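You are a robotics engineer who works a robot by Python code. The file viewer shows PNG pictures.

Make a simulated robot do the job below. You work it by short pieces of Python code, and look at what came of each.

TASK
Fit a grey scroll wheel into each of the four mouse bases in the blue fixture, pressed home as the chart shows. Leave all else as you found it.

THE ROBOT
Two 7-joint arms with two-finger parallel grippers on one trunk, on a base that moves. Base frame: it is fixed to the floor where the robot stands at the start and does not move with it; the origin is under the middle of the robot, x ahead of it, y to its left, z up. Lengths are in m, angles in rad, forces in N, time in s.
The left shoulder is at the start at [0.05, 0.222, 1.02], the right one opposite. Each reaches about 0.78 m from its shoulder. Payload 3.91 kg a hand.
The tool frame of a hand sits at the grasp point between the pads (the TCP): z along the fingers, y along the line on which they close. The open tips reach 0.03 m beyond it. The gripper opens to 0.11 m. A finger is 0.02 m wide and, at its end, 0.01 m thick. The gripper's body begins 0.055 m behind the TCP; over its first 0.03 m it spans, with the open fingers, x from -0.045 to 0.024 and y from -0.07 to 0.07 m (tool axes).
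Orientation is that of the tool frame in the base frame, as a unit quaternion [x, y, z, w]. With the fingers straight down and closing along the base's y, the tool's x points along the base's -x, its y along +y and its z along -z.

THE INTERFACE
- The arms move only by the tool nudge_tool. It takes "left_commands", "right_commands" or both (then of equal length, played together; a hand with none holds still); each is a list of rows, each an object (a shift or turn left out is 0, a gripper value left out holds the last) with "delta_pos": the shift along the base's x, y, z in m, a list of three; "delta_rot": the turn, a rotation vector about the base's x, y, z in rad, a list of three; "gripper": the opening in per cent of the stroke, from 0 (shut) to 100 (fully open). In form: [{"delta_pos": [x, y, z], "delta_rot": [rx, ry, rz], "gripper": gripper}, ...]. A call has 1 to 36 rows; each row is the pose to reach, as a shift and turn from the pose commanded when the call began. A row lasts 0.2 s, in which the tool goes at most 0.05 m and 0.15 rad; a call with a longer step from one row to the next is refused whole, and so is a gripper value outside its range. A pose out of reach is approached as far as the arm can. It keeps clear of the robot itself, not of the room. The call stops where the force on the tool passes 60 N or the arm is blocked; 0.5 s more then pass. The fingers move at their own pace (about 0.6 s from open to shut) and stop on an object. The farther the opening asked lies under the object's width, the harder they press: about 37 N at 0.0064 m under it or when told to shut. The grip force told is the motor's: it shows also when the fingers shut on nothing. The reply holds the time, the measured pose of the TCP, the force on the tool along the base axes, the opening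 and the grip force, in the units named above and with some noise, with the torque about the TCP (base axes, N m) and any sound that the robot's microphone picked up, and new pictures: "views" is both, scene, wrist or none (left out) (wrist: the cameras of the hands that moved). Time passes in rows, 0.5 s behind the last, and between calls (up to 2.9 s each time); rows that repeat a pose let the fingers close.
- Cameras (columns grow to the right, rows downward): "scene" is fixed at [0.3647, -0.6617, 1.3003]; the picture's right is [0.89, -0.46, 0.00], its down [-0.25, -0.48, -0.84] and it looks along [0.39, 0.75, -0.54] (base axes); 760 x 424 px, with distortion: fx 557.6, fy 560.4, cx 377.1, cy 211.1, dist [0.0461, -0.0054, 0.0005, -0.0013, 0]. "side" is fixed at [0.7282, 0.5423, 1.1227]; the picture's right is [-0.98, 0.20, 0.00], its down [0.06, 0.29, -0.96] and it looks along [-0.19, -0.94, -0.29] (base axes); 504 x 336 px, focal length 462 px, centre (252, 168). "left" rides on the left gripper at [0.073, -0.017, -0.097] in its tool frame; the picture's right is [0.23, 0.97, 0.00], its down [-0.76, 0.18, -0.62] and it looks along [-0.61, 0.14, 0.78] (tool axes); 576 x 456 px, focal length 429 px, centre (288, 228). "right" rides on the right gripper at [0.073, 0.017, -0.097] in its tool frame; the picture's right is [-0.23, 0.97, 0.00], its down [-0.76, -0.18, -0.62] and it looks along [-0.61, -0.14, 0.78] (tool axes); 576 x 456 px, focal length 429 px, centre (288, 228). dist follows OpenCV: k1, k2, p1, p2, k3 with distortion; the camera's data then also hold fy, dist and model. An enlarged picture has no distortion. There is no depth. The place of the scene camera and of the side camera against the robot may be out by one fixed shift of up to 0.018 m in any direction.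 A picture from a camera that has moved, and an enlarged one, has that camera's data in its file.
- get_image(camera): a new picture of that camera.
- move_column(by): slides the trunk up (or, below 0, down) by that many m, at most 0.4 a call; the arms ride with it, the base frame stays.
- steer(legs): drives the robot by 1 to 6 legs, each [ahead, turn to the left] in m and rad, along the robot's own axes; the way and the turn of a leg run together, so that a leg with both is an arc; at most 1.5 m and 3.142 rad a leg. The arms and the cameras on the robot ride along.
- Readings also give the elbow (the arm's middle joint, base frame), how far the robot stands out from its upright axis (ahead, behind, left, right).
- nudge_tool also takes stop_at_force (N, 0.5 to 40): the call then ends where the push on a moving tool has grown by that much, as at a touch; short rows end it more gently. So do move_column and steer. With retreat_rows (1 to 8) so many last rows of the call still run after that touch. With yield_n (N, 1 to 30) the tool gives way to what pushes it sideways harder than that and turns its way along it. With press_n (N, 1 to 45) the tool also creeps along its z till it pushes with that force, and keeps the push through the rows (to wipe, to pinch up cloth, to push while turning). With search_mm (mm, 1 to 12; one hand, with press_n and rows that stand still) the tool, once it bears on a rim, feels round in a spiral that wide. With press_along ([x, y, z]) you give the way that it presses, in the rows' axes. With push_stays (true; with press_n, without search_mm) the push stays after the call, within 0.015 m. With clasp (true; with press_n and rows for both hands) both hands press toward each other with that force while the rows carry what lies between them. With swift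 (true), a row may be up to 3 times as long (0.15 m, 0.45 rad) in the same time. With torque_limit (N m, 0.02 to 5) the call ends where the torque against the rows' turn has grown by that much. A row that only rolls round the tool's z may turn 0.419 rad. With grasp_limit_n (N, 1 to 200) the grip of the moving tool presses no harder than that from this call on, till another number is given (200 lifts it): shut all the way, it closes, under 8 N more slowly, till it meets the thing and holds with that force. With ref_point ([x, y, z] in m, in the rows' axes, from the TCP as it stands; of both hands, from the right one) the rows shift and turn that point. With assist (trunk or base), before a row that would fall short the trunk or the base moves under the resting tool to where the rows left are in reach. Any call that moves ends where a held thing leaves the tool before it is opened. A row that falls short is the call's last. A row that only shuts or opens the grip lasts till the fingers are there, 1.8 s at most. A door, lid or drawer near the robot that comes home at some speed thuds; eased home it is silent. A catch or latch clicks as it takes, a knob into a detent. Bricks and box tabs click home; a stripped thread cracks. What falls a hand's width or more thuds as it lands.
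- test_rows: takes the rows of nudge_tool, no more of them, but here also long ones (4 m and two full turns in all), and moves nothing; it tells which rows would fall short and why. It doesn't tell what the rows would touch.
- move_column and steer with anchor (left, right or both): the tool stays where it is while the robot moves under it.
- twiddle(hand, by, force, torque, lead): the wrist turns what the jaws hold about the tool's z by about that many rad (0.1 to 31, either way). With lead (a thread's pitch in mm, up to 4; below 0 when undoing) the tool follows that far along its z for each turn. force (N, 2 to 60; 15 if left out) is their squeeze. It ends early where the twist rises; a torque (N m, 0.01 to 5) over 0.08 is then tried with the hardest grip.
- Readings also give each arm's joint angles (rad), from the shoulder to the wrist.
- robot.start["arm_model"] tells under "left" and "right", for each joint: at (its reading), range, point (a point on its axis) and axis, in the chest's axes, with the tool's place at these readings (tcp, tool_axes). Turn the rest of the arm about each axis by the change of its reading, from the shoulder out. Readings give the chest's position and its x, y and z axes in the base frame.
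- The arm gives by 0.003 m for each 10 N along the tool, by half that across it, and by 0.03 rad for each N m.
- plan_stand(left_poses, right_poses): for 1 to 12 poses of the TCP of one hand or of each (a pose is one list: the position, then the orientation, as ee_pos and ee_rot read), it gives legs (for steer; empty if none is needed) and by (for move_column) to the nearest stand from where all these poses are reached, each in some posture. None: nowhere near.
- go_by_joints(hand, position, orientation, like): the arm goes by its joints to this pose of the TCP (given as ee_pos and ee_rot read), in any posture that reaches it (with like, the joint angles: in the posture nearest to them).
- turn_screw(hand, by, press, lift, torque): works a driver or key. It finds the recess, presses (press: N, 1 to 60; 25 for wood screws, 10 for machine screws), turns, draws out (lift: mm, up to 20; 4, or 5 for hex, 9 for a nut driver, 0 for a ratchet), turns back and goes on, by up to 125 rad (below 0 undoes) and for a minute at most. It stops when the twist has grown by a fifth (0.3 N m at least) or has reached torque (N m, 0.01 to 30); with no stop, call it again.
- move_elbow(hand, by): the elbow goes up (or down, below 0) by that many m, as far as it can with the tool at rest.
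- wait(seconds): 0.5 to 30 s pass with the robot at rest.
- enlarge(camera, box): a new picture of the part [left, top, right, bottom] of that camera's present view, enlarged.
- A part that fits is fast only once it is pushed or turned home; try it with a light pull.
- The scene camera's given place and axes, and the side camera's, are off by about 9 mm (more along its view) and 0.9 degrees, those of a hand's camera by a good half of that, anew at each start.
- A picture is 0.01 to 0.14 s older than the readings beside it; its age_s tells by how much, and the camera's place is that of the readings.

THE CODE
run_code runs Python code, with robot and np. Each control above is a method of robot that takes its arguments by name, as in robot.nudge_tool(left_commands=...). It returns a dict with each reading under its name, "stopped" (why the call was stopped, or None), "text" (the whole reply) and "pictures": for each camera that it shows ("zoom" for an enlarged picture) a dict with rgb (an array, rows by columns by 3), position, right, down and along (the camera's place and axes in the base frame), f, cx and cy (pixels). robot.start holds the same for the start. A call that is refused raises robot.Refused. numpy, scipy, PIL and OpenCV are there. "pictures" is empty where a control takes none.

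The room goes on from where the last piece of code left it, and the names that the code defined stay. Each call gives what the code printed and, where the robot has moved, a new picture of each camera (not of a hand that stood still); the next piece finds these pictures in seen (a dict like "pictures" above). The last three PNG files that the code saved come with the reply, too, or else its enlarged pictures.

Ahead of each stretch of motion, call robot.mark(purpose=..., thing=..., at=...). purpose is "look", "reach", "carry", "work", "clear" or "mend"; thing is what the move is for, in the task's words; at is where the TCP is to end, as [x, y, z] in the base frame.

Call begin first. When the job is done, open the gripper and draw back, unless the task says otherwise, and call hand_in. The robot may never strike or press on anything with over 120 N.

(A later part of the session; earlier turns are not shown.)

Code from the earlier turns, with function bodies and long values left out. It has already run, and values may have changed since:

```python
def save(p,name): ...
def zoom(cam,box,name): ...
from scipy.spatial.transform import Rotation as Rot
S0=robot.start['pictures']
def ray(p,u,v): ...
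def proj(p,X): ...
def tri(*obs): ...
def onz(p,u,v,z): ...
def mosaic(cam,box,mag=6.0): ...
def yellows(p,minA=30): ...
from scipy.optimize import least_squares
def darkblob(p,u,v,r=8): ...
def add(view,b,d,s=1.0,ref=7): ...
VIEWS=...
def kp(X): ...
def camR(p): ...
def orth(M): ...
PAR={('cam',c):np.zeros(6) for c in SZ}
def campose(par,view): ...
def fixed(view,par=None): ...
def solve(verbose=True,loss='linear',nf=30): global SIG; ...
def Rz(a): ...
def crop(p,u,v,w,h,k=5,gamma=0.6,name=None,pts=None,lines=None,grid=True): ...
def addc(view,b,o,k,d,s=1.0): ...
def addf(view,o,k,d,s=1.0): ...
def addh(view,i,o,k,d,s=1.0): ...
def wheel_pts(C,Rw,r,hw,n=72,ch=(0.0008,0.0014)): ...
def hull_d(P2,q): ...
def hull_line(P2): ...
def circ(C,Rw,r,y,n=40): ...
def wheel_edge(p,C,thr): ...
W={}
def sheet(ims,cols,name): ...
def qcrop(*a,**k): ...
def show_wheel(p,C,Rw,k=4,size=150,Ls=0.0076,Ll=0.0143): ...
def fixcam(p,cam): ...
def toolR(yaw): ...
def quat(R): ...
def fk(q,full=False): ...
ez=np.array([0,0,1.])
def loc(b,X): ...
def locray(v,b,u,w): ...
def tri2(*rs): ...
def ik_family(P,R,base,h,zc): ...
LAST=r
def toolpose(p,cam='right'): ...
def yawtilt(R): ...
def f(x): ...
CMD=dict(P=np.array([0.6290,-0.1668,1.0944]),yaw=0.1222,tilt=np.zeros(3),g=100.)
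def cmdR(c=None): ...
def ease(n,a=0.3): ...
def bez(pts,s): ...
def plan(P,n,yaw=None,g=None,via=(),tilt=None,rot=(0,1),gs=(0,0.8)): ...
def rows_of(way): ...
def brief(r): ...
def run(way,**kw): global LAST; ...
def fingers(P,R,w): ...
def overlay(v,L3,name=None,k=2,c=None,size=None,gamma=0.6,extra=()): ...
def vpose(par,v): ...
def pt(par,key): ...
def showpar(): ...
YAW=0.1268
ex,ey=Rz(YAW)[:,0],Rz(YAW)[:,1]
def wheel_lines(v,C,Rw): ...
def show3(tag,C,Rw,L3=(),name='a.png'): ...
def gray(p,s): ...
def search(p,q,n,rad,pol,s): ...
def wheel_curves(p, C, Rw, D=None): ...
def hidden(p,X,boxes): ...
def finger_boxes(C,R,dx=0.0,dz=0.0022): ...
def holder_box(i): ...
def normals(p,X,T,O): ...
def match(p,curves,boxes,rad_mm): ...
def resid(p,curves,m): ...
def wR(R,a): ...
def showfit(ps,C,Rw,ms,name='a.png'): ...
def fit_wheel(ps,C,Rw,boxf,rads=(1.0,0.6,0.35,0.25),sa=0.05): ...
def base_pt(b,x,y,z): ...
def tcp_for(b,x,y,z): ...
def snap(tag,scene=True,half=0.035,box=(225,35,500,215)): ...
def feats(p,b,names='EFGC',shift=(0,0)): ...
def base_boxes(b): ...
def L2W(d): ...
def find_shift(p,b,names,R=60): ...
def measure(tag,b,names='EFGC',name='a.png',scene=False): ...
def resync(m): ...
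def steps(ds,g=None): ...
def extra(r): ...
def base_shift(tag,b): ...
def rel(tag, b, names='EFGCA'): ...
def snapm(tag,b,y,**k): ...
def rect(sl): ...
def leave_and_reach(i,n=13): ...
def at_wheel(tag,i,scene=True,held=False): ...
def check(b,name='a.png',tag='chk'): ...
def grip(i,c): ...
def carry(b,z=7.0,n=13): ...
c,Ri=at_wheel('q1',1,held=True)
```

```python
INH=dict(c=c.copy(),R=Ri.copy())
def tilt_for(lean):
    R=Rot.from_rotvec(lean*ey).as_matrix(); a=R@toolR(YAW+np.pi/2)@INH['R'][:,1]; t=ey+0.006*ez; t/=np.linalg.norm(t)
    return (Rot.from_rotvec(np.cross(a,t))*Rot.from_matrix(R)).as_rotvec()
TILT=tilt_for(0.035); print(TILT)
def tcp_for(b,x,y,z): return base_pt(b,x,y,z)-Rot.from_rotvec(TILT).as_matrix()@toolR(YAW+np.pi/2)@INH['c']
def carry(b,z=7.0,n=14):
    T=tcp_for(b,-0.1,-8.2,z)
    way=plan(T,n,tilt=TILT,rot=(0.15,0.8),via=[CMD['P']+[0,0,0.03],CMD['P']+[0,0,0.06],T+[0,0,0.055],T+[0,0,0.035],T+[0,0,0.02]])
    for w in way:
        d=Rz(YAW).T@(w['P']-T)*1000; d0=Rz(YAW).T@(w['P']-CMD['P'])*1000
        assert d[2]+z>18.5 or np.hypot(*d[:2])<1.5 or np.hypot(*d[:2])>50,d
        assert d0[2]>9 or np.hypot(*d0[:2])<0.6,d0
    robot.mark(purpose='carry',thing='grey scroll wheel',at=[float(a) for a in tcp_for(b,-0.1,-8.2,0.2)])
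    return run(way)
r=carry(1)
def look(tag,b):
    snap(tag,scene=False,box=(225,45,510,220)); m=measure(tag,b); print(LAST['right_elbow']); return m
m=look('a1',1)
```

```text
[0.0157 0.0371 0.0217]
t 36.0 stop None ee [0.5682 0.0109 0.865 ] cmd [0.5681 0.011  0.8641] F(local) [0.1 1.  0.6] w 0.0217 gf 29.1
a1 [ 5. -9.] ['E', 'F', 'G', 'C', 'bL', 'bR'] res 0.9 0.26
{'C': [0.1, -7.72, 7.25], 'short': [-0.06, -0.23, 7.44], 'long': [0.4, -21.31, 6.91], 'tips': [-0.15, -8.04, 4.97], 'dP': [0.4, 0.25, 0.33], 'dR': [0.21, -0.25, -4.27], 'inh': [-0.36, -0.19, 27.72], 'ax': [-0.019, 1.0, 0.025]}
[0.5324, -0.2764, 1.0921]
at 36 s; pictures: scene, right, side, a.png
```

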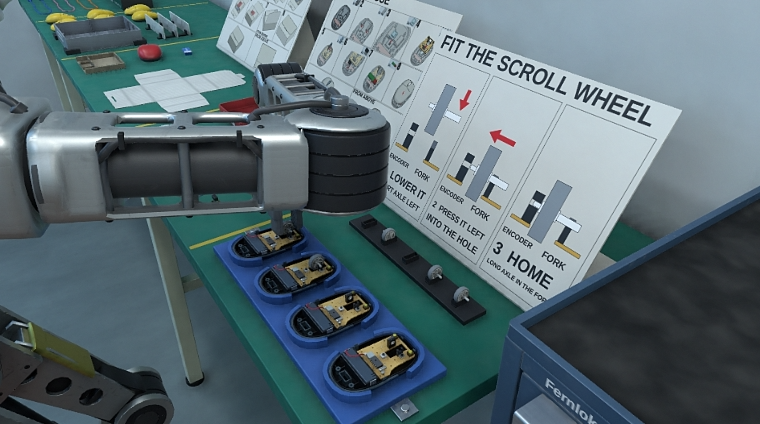

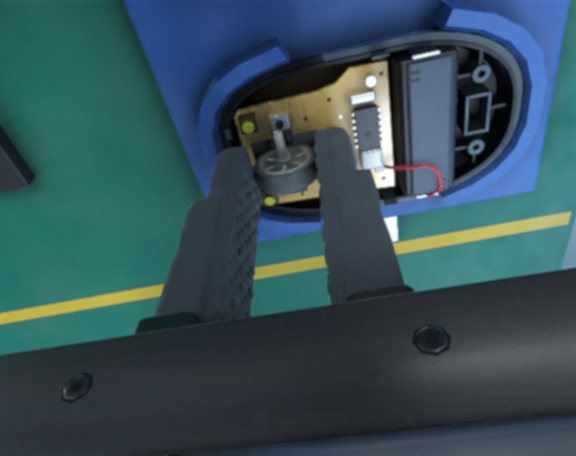

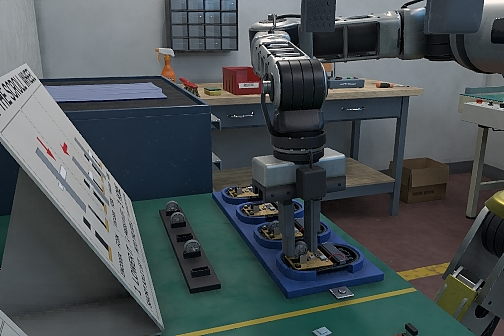

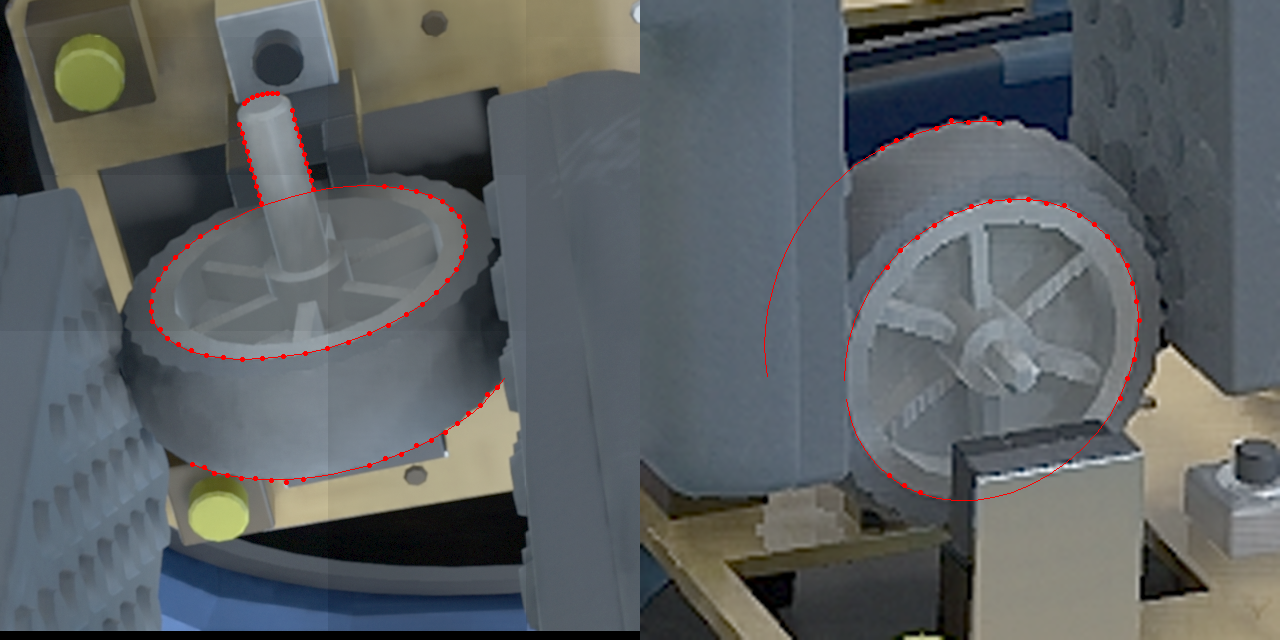

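```python
def lower(b,m,zt=0.2,fr=(0.12,0.3,0.52,0.74,0.92,1.0),lat=(0.6,1,1,1,1,1),stop=6,yt=-8.15):
    global TILT
    INH['c']=m['inh']*1e-3; a=Rz(YAW)@m['ax']; at=cmdR().T@a
    INH['R']=Rot.from_rotvec(np.cross(INH['R'][:,1],at)).as_matrix()@INH['R']
    t=ey+0.006*ez; t/=np.linalg.norm(t); w=np.cross(a,t)
    if np.linalg.norm(w)<0.008: w=w*0
    C0=CMD['P']+cmdR()@INH['c']; d=np.array([-0.1,yt,zt])-m['C']; way=[]
    for f_,l in zip(fr,lat):
        tl=(Rot.from_rotvec(w*l)*Rot.from_rotvec(CMD['tilt'])).as_rotvec(); q=dict(yaw=CMD['yaw'],tilt=tl,g=None)
        q['P']=C0+L2W(d*[l,l,f_])-cmdR(q)@INH['c']; way.append(q)
    r=run(way,stop_at_force=stop); CMD['tilt']=TILT=tl; return r
r=lower(1,m); m=look('b1',1)
```

```text
t 37.3 stop None ee [0.5686 0.0108 0.8582] cmd [0.5679 0.011  0.857 ] F(local) [-0.1 -0.4  1.3] w 0.0217 gf 29.5
b1 [-4. -8.] ['E', 'F', 'G', 'C', 'bL', 'bR'] res 1.2 0.29
{'C': [-0.52, -8.51, 1.06], 'short': [-0.58, -1.01, 1.09], 'long': [-0.42, -22.11, 1.02], 'tips': [-0.79, -8.91, -1.1], 'dP': [-0.01, -0.14, 1.3], 'dR': [-0.25, 0.32, -0.2], 'inh': [-0.4, -0.19, 27.83], 'ax': [-0.005, 1.0, 0.003]}
[0.5321, -0.2718, 1.0916]
at 37 s; pictures: scene, right, side, a.png
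```

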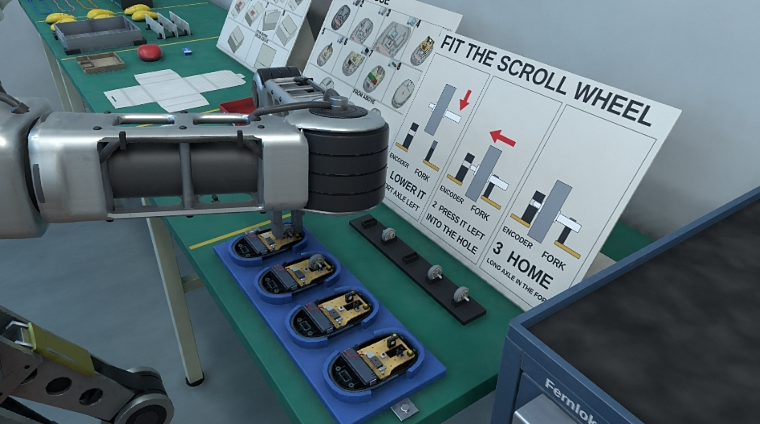

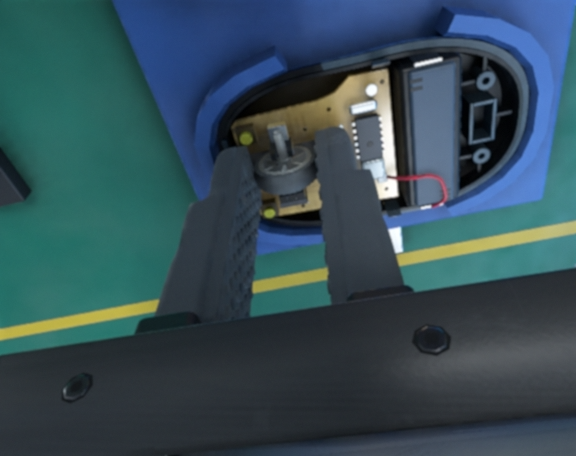

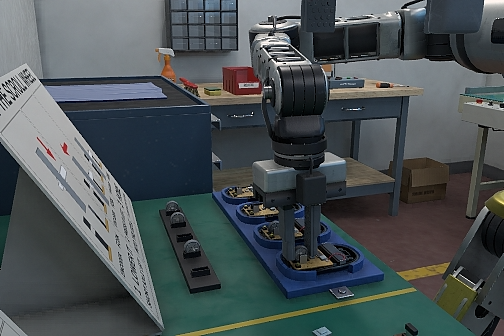

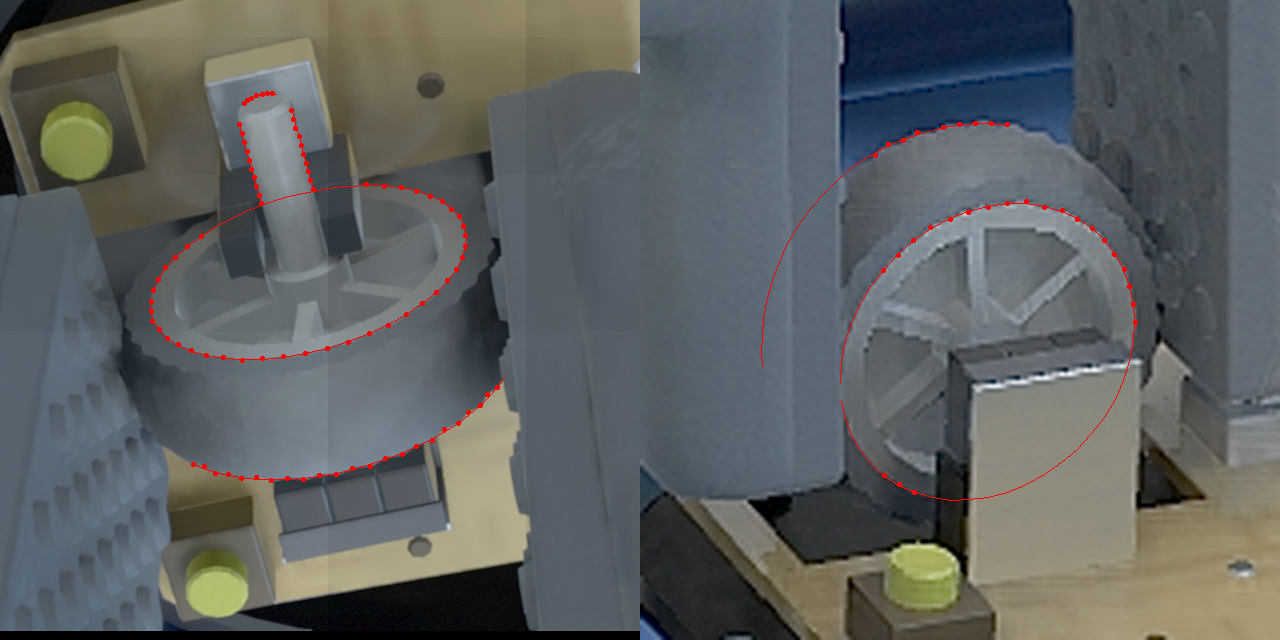

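```python
def push(b,m,k=0.8):
    d=(np.array([-0.1,0,0.2])-m['C'])*k; y0=-8.2-m['C'][1]
    robot.mark(purpose='work',thing='grey scroll wheel',at=[float(a) for a in tcp_for(b,-0.1,-4.5,0.2)])
    ys=([0.2] if abs(d[2])>0.3 else [])+[0.8,1.7,2.7,3.7,4.6,5.4,6.0]
    r=run(steps([(d[0],y0+y,d[2]) for y in ys]),stop_at_force=12); extra(r); return r
r=push(1,m); m=snapm('c1',1,-5.2)
```

```text
t 39.2 stop None ee [0.5657 0.0134 0.8568] cmd [0.5675 0.0173 0.8563] F(local) [ 1.1 -7.6  5.6] w 0.0217 gf 30.1
['right_ft_force: [2.1, -7.4, 5.6]', 'right_wrist_torque: [-0.17, -0.06, -0.01]', 'right_elbow: [0.5319, -0.2632, 1.0898]']
side marks px {'A': array([1.56, 0.96]), 'B': array([1.47, 0.75])}
c1 [-1.  1.] ['E', 'F', 'G', 'C', 'bL', 'bR'] res 2.7 0.42
{'C': [-0.29, -5.25, -0.1], 'short': [-0.3, 2.25, -0.07], 'long': [-0.26, -18.85, -0.15], 'tips': [-0.51, -5.51, -2.53], 'dP': [-0.19, 0.12, -0.46], 'dR': [-2.74, -0.83, -7.28], 'inh': [-0.26, -0.14, 27.56], 'ax': [0.001, 1.0, 0.004]}
actual-cmd [-0.09 -2.98  0.56]
c1 ['E', 'F', 'G', 'C', 'A', 'bL', 'bR'] res 0.8 C [-0.11 -5.39  0.14] at hole height [-0.11 -5.4   0.15] rot [8.8 1.1 9.2] inh [-0.35 -0.2  27.72] [0.    0.004]
at 39 s; pictures: scene, right, side, a.png
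```

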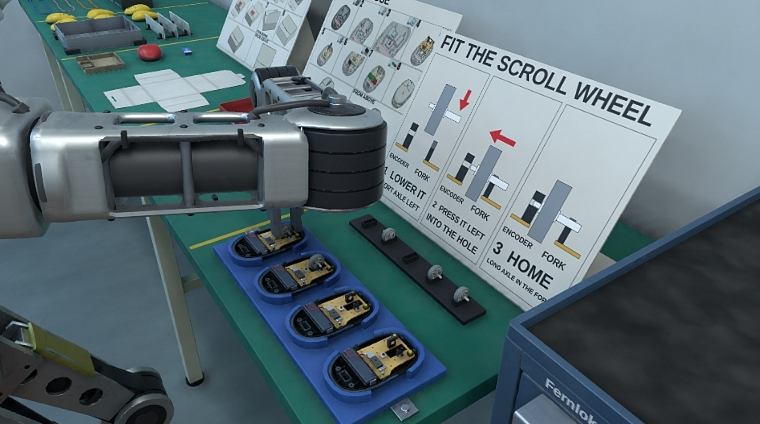

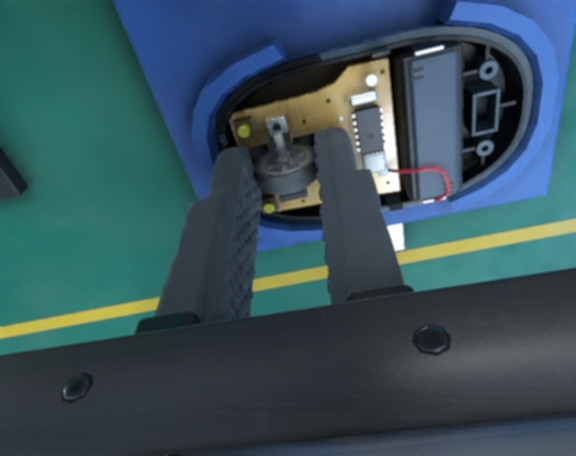

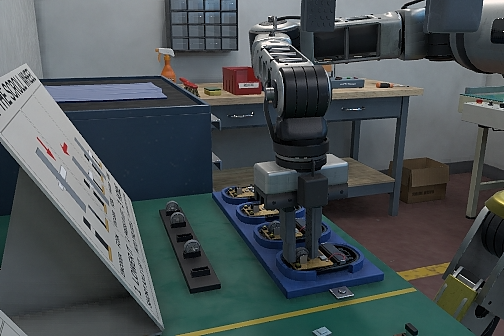

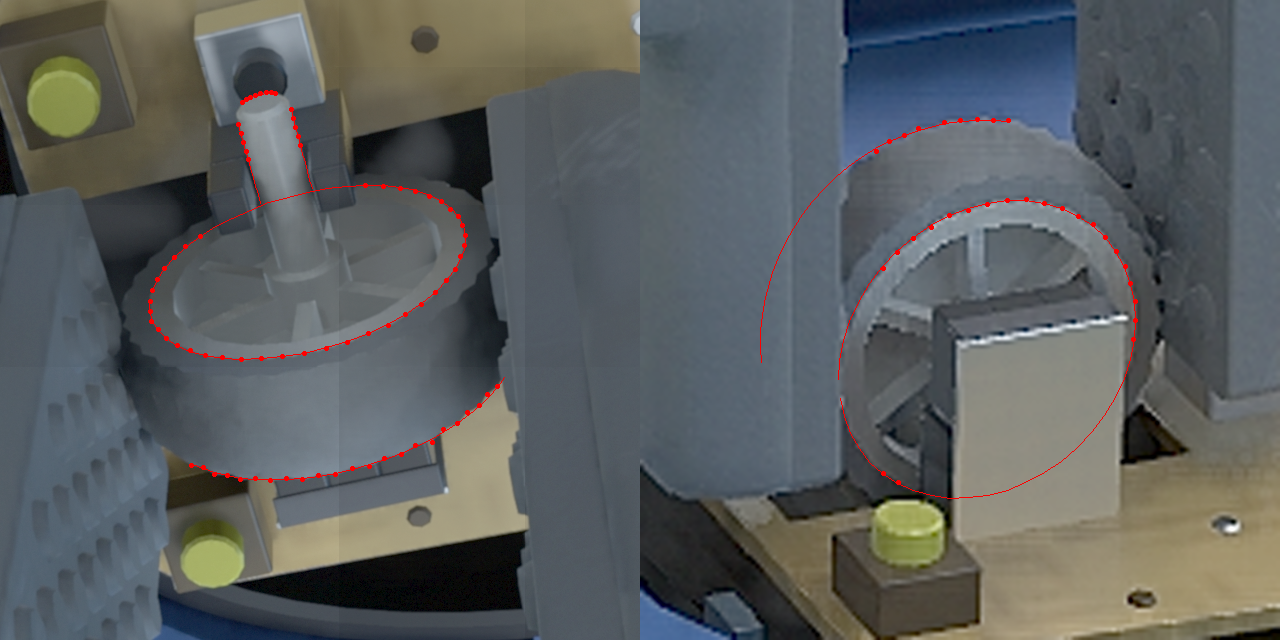

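```python
r=run(steps([(0,0,0)]*7),press_n=22,press_along=[float(a) for a in ey]); extra(r)
m=snapm('d1',1,-4.2)
```

```text
t 40.8 stop None ee [0.567  0.0171 0.8562] cmd [0.5675 0.0173 0.8563] F(local) [ -1.9 -20.6   9.5] w 0.0217 gf 29.5
['right_ft_force: [0.7, -20.7, 9.5]', 'right_mean force: [1.64, -17.67, 6.88]', 'right_wrist_torque: [-0.58, 0.01, 0.03]', 'right_elbow: [0.5389, -0.258, 1.0896]']
side marks px {'A': array([2.87, 0.3 ]), 'B': array([ 2.25, -0.83])}
d1 [ -4. -18.] ['E', 'F', 'G', 'C'] res 12.3 0.39
{'C': [-0.33, -3.63, 0.56], 'short': [-0.46, 3.87, 0.57], 'long': [-0.1, -17.23, 0.56], 'tips': [-0.63, -3.25, -1.71], 'dP': [-0.29, 1.31, 0.36], 'dR': [0.02, -0.54, 1.41], 'inh': [0.38, -0.22, 27.71], 'ax': [-0.015, 1.0, 0.0]}
actual-cmd [-0.2  -0.79  1.38]
d1 ['E', 'F', 'G', 'C', 'A'] res 0.7 C [-0.05 -4.07 -0.26] at hole height [-0.1  -4.31  0.15] rot [-14.4   3.3  19.7] inh [ 0.37 -0.24 27.72] [-0.004  0.011]
at 41 s; pictures: scene, right, side, a.png
```

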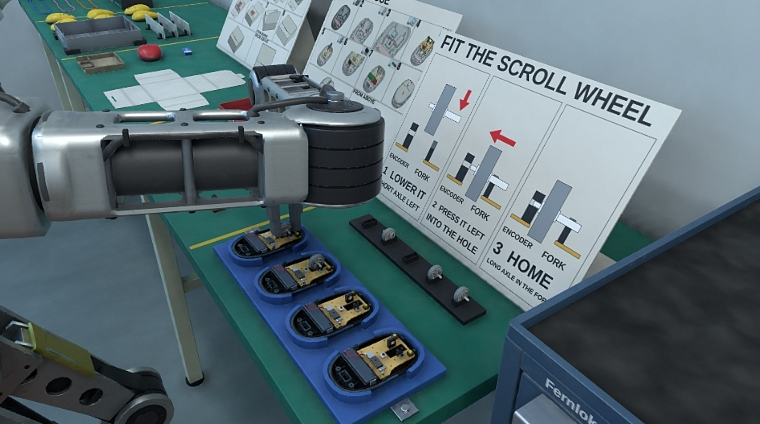

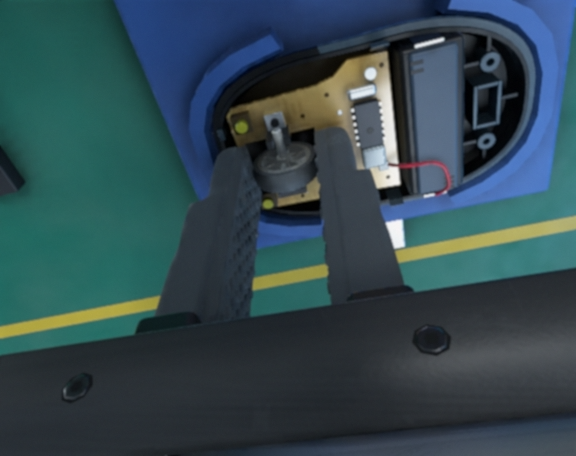

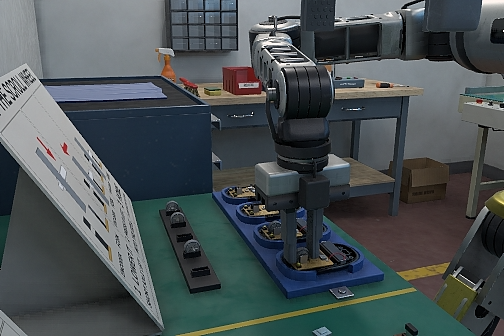

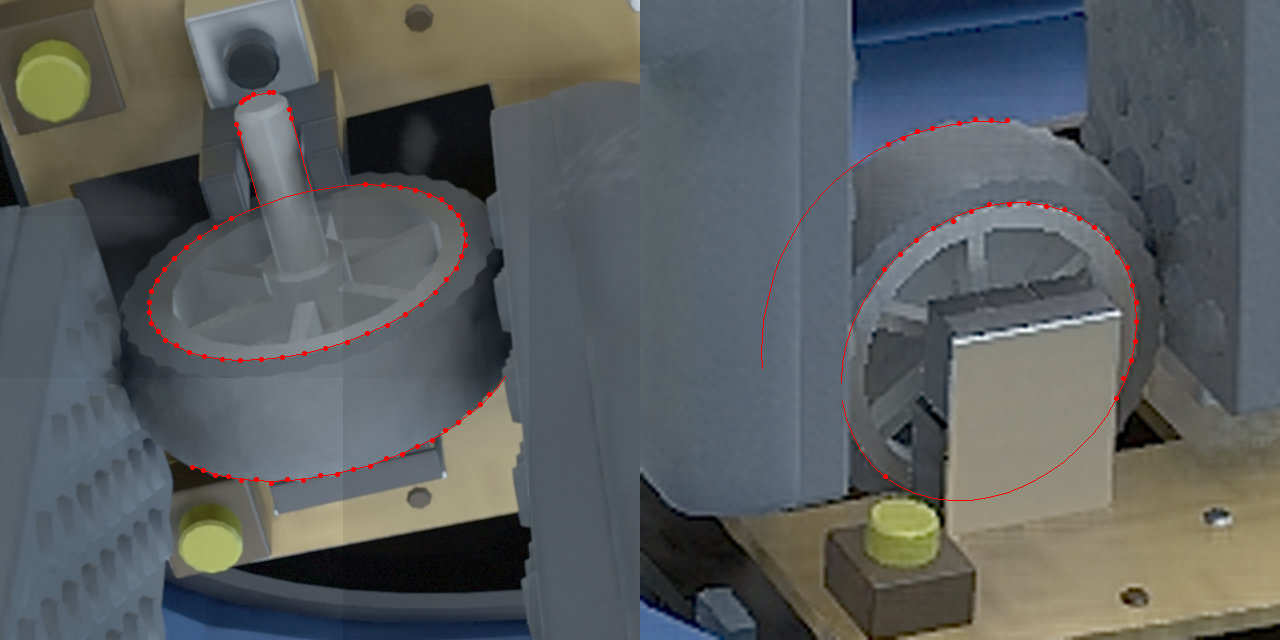

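```python
INH['c']=m['inh']*1e-3
r=run(steps([(0,0,0)]*5),press_n=2.0,press_along=[float(-a) for a in ey]); extra(r)
m=snapm('e1',1,-4.8)
```

```text
t 42.3 stop None ee [0.5669 0.0157 0.8561] cmd [0.5675 0.0173 0.8563] F(local) [2.5 4.7 2.5] w 0.0217 gf 30.0
['right_ft_force: [1.9, 5.0, 2.5]', 'right_mean force: [1.63, 0.34, 3.46]', 'right_wrist_torque: [0.14, 0.0, -0.13]', 'right_elbow: [0.5355, -0.2689, 1.088]']
side marks px {'A': array([-0.55, -2.12]), 'B': array([-0.46, -3.27])}
e1 [ 1. -8.] ['E', 'F', 'G', 'C', 'bR'] res 1.9 0.54
{'C': [-0.03, -4.99, 0.34], 'short': [-0.0, 2.51, 0.07], 'long': [-0.1, -18.58, 0.81], 'tips': [-0.35, -3.28, -3.5], 'dP': [-0.02, 1.04, -1.42], 'dR': [3.19, -2.05, -2.0], 'inh': [1.69, -0.19, 26.15], 'ax': [0.007, 0.999, -0.035]}
actual-cmd [ 0.04 -0.92 -0.41]
e1 ['E', 'F', 'G', 'C', 'A', 'bL', 'bR'] res 0.7 C [ 0.25 -4.47 -0.2 ] at hole height [ 0.2  -4.67  0.15] rot [-1.8 18.   7.1] inh [ 0.78 -0.53 27.71] [-0.039 -0.017]
at 42 s; pictures: scene, side, a.png
```

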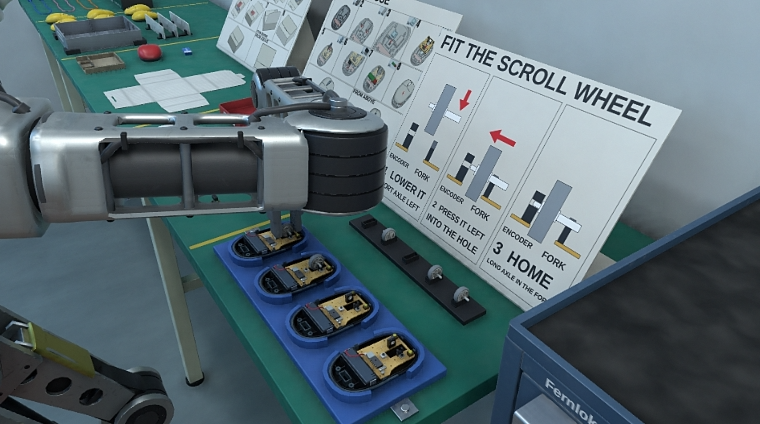

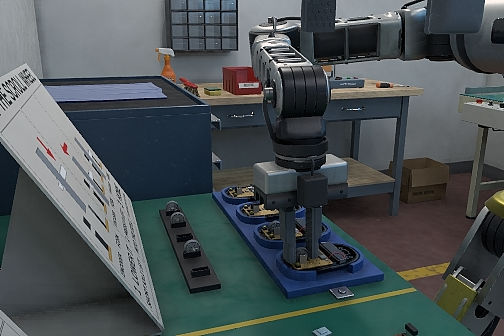

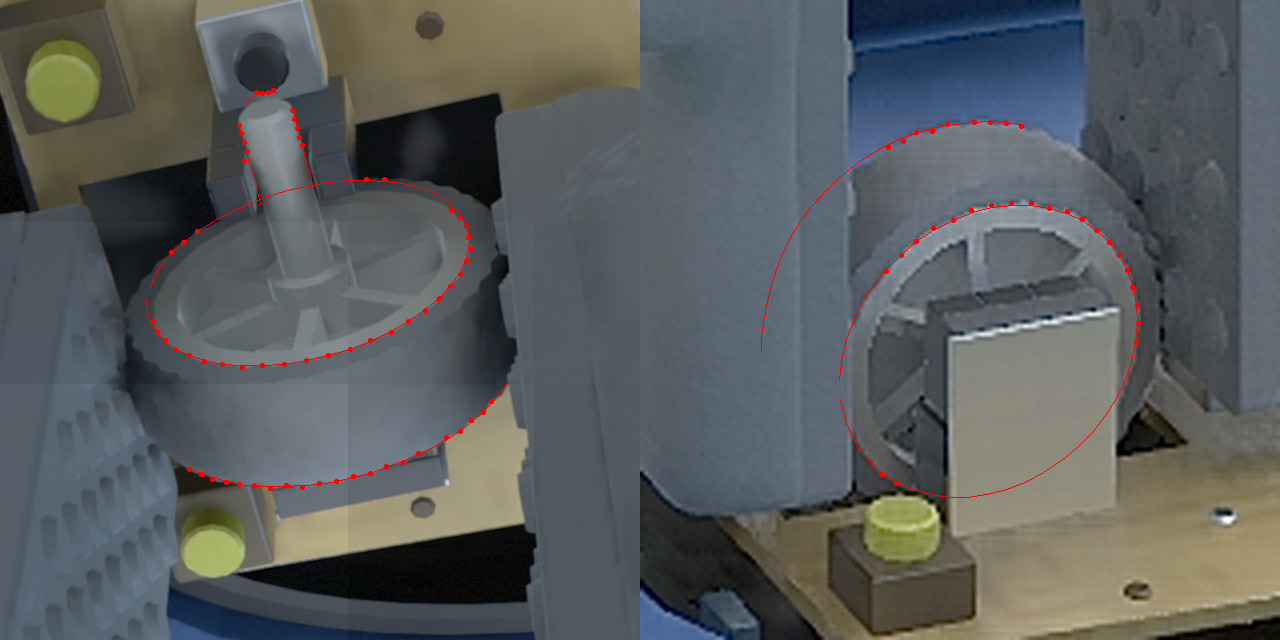

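```python
CMD['P']=CMD['P']+L2W([0,-3.5,-0.4])
LEAN=0.035*ey; CG=np.array([0.5,-0.17,28.2])*1e-3
def leave_and_reach(i,n=14):
    up=CMD['P']+[0,0,0.018]
    robot.mark(purpose='clear',thing='grey scroll wheel',at=[float(a) for a in up])
    way=[dict(P=CMD['P'].copy(),yaw=CMD['yaw'],tilt=CMD['tilt'],g=27.)]+plan(up,3)
    r=run(way); extra(r)
    T=W[i]-Rot.from_rotvec(LEAN).as_matrix()@toolR(CMD['yaw'])@CG
    robot.mark(purpose='reach',thing='grey scroll wheel',at=[float(a) for a in T])
    way=plan(T,n,g=30,tilt=LEAN,via=[CMD['P']+[0,0,0.015],T+[0,0,0.06],T+[0,0,0.045],T+[0,0,0.03]])
    for w in way:
        d=Rz(YAW).T@(w['P']-T)
        assert d[2]>0.0155 or abs(d[0])<0.0015,d
    return run(way)
r=leave_and_reach(4,15)
c,Ri=at_wheel('p4',4)
check(1,'b.png')
```

```text
t 44.2 stop None ee [0.5665 0.0142 0.8746] cmd [0.5679 0.0139 0.8739] F(local) [-0.5 -0.  -0.2] w 0.0294 gf 0.0
['right_ft_force: [-0.5, -0.1, -0.2]', 'right_wrist_torque: [-0.03, 0.02, 0.02]', 'right_elbow: [0.5358, -0.2688, 1.0957]']
t 47.6 stop None ee [ 0.7219 -0.1646  0.8488] cmd [ 0.7223 -0.1631  0.8498] F(local) [ 0.6  1.3 -0.6] w 0.0326 gf 0.1
wheel in tool [-1.3661  0.0101 28.3772] local [ -1.0031   1.3661 -28.3594] [ 0.0005 -0.0005] 0.29
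base 1 shift [0.06 0.06 0.16] yaw mrad -3.1 n 7 res 0.85
  wheel [-0.46 -5.26 -0.56] axis [-0.018  1.     0.015] 0.38
at 48 s; pictures: scene, right, side, a.png, b.png
```

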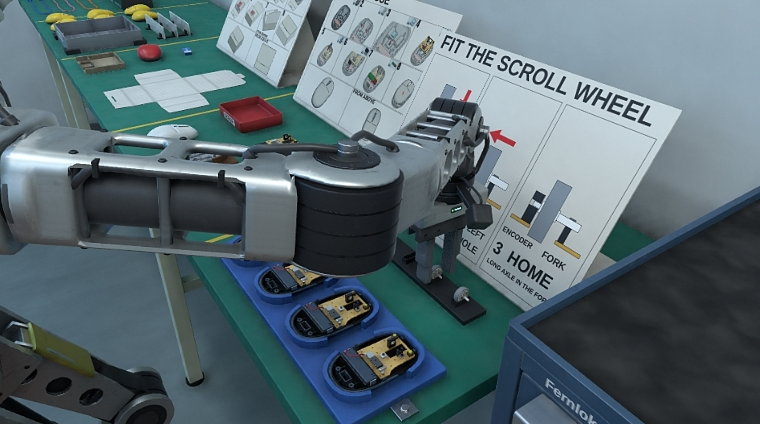

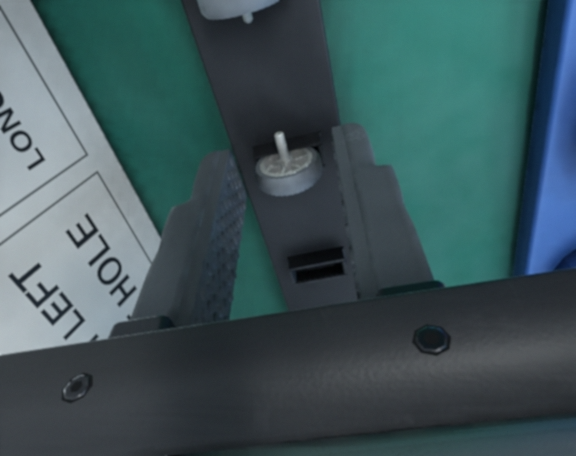

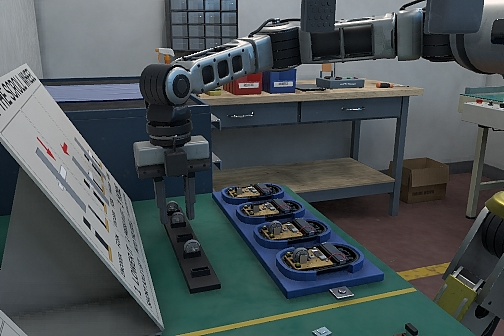

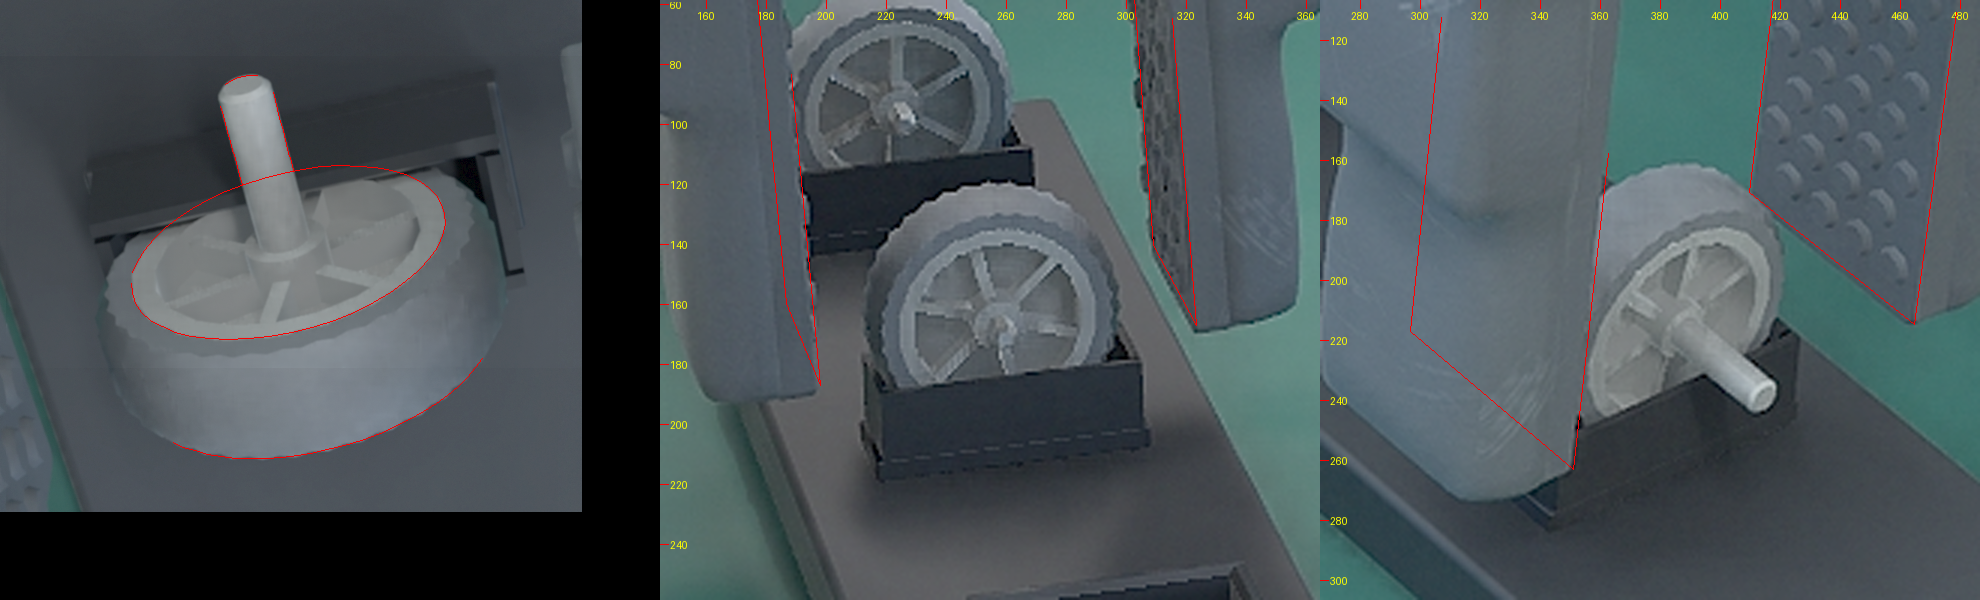

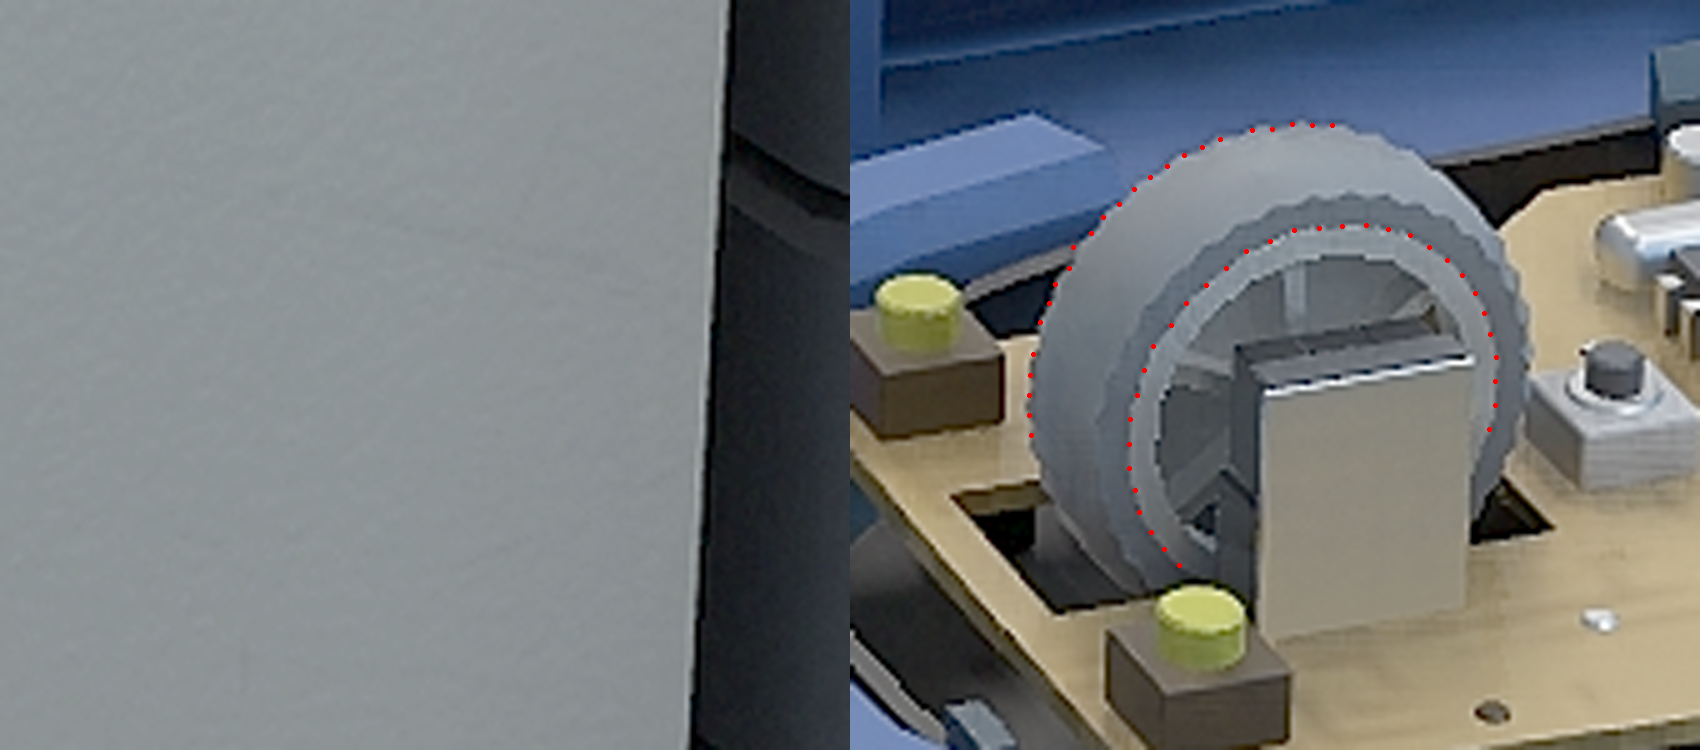

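```python
def grip(i,c):
    d=Rz(YAW).T@(cmdR()@(c-np.array([0.6,-0.17,28.1])*1e-3))*1000; print('trim',d.round(2))
    if abs(d[0])<0.8 and abs(d[1])<0.9 and abs(d[2])<0.5: way=steps([(0,0,0)],g=0.)
    else: way=steps([d*0.6],g=27.)+steps([d],g=24.)+steps([d],g=0.)
    return run(way,grasp_limit_n=32)
r=grip(4,c)
c,Ri=at_wheel('q4',4,held=True)
assert 0.020<r['right_gripper_width']<0.023 and 27.2<c[2]*1000<28.8
CMD['P']=0.5*(CMD['P']+W[4]-cmdR()@c)
INH=dict(c=np.array([c[0],-0.00018,c[2]]),R=toolR(YAW+np.pi/2).T@Rz(YAW)); TILT=LEAN.copy()
r=carry(3); m=look('a3',3)
```

```text
trim [-0.19  1.97 -0.27]
t 48.6 stop None ee [ 0.7205 -0.1622  0.8492] cmd [ 0.7219 -0.1612  0.8495] F(local) [0.7 0.2 0.1] w 0.0218 gf 29.3
wheel in tool [ 0.1169 -0.2052 28.3411] local [ -0.7867  -0.1169 -28.3309] [-0.0028  0.0001] 0.24
t 51.7 stop None ee [ 0.59   -0.1739  0.8644] cmd [ 0.5919 -0.1749  0.8648] F(local) [-0.7 -0.3  0.2] w 0.0218 gf 29.2
a3 [-16. -23.] ['E', 'F', 'G', 'C', 'bL', 'bR'] res 0.8 0.29
{'C': [-0.77, -6.54, 6.95], 'short': [-0.76, 0.96, 6.93], 'long': [-0.79, -20.14, 6.97], 'tips': [-1.03, -6.34, 5.15], 'dP': [-0.74, 1.77, -0.2], 'dR': [-0.67, -1.27, -1.08], 'inh': [0.2, -0.2, 28.2], 'ax': [0.003, 1.0, -0.002]}
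[0.4542, -0.4177, 1.0976]
at 52 s; pictures: scene, right, side, a.png
```

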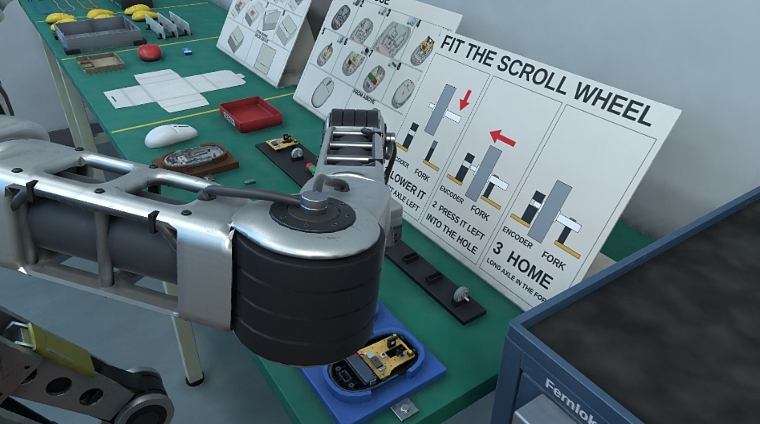

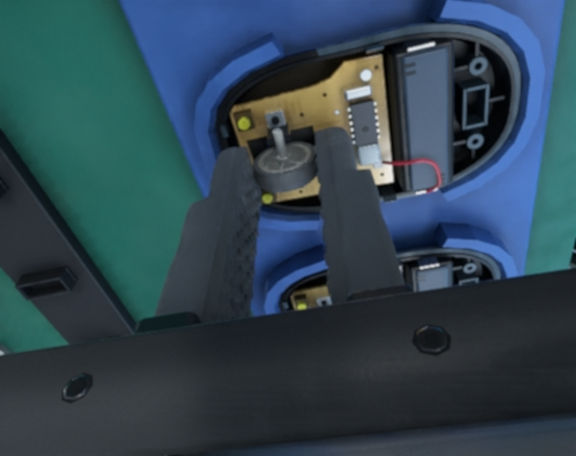

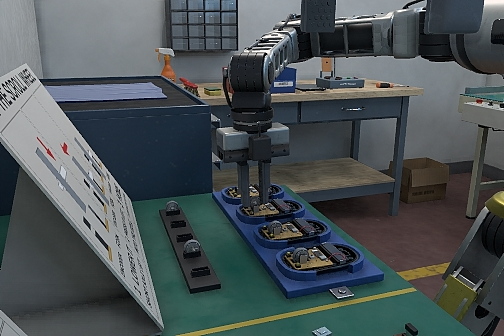

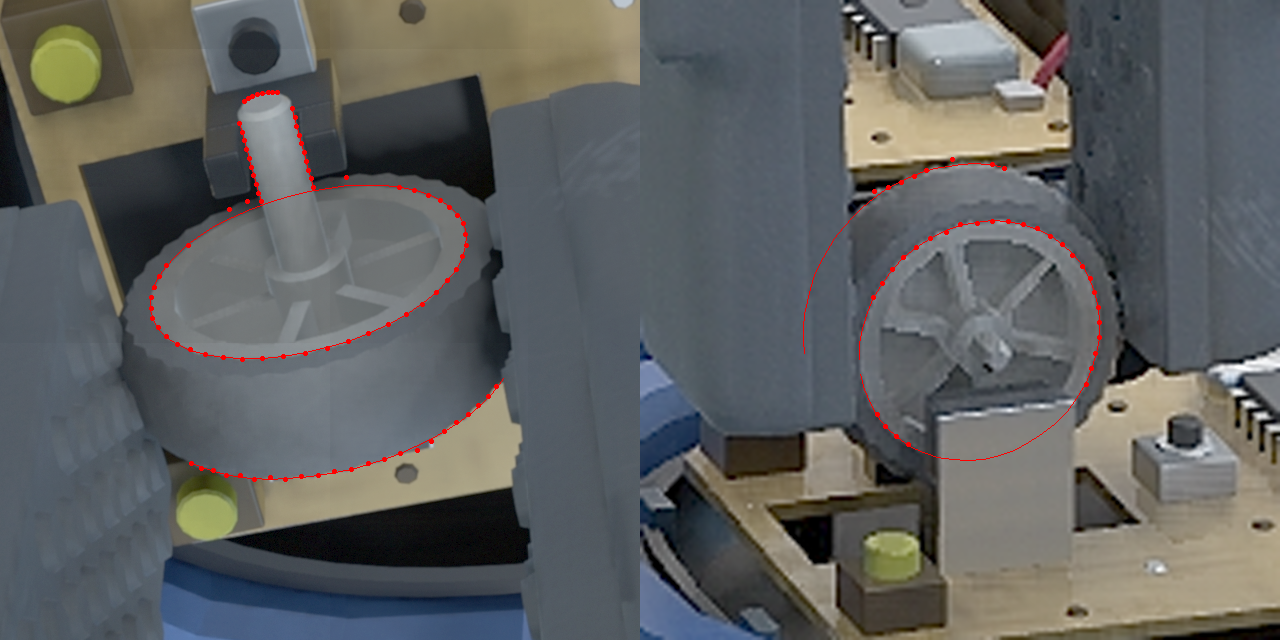

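```python
r=lower(3,m,zt=6.0,fr=(0.15,0.6,1.0),lat=(0.6,1,1),yt=-8.25); m=look('b3',3)
```

```text
t 52.6 stop None ee [ 0.5918 -0.1751  0.8641] cmd [ 0.5928 -0.1767  0.8638] F(local) [-0.2 -0.3 -0.2] w 0.0218 gf 29.4
b3 [ -7. -14.] ['E', 'F', 'G', 'C', 'bL', 'bR'] res 1.1 0.2
{'C': [0.45, -9.49, 7.0], 'short': [0.45, -1.99, 7.11], 'long': [0.44, -23.08, 6.81], 'tips': [0.19, -9.31, 5.19], 'dP': [-0.14, 0.43, 0.78], 'dR': [1.21, 0.4, -4.19], 'inh': [0.16, -0.19, 28.17], 'ax': [0.002, 1.0, 0.014]}
[0.4508, -0.4199, 1.0988]
at 53 s; pictures: scene, right, side, a.png
```

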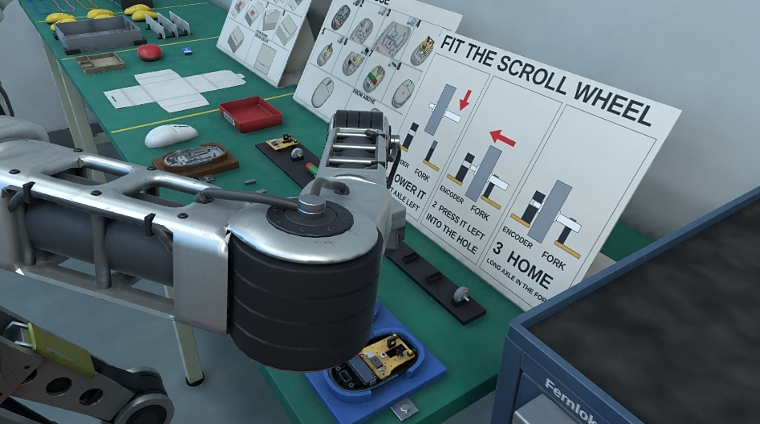

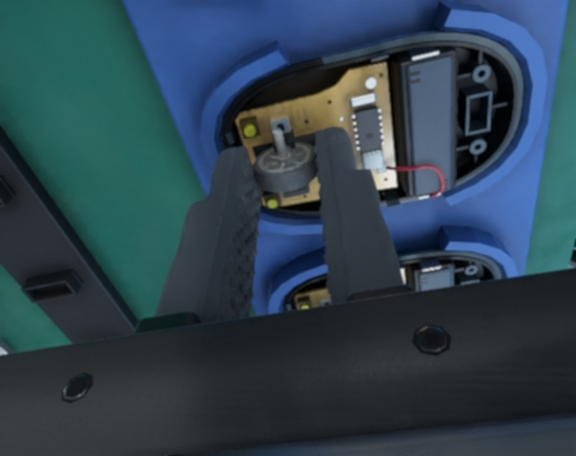

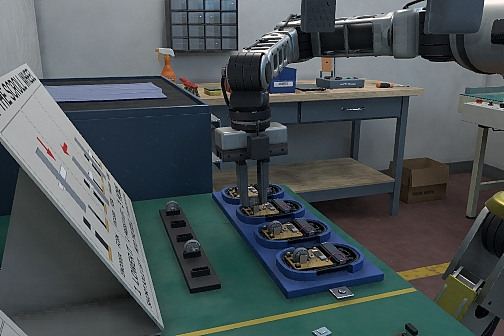

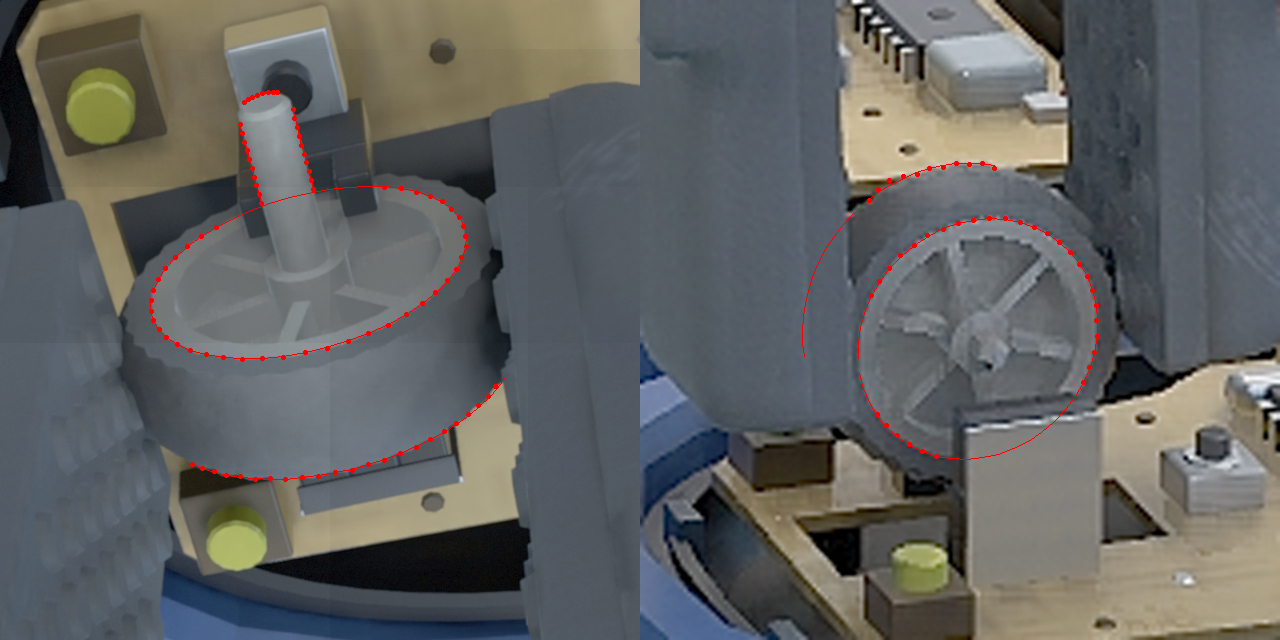

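```python
m2=dict(m); m2['C']=m['C']+[-0.1,0.1,0]; m2['ax']=np.array([0.002,1,0.008])
r=lower(3,m2,stop=5,yt=-8.2); m=look('c3',3)
```

```text
t 54.0 stop None ee [ 0.5899 -0.1752  0.8578] cmd [ 0.5922 -0.1756  0.857 ] F(local) [-0.6  0.3  1.8] w 0.0218 gf 29.2
c3 [-13. -14.] ['E', 'F', 'G', 'C', 'bL', 'bR'] res 1.3 0.28
{'C': [-0.34, -8.45, 0.74], 'short': [-0.36, -0.95, 0.82], 'long': [-0.3, -22.04, 0.59], 'tips': [-0.58, -8.3, -1.03], 'dP': [-0.54, 0.29, 1.37], 'dR': [-0.06, -2.37, -2.88], 'inh': [0.13, -0.18, 28.22], 'ax': [-0.001, 1.0, 0.011]}
[0.4495, -0.4209, 1.0944]
at 54 s; pictures: scene, right, side, a.png
```

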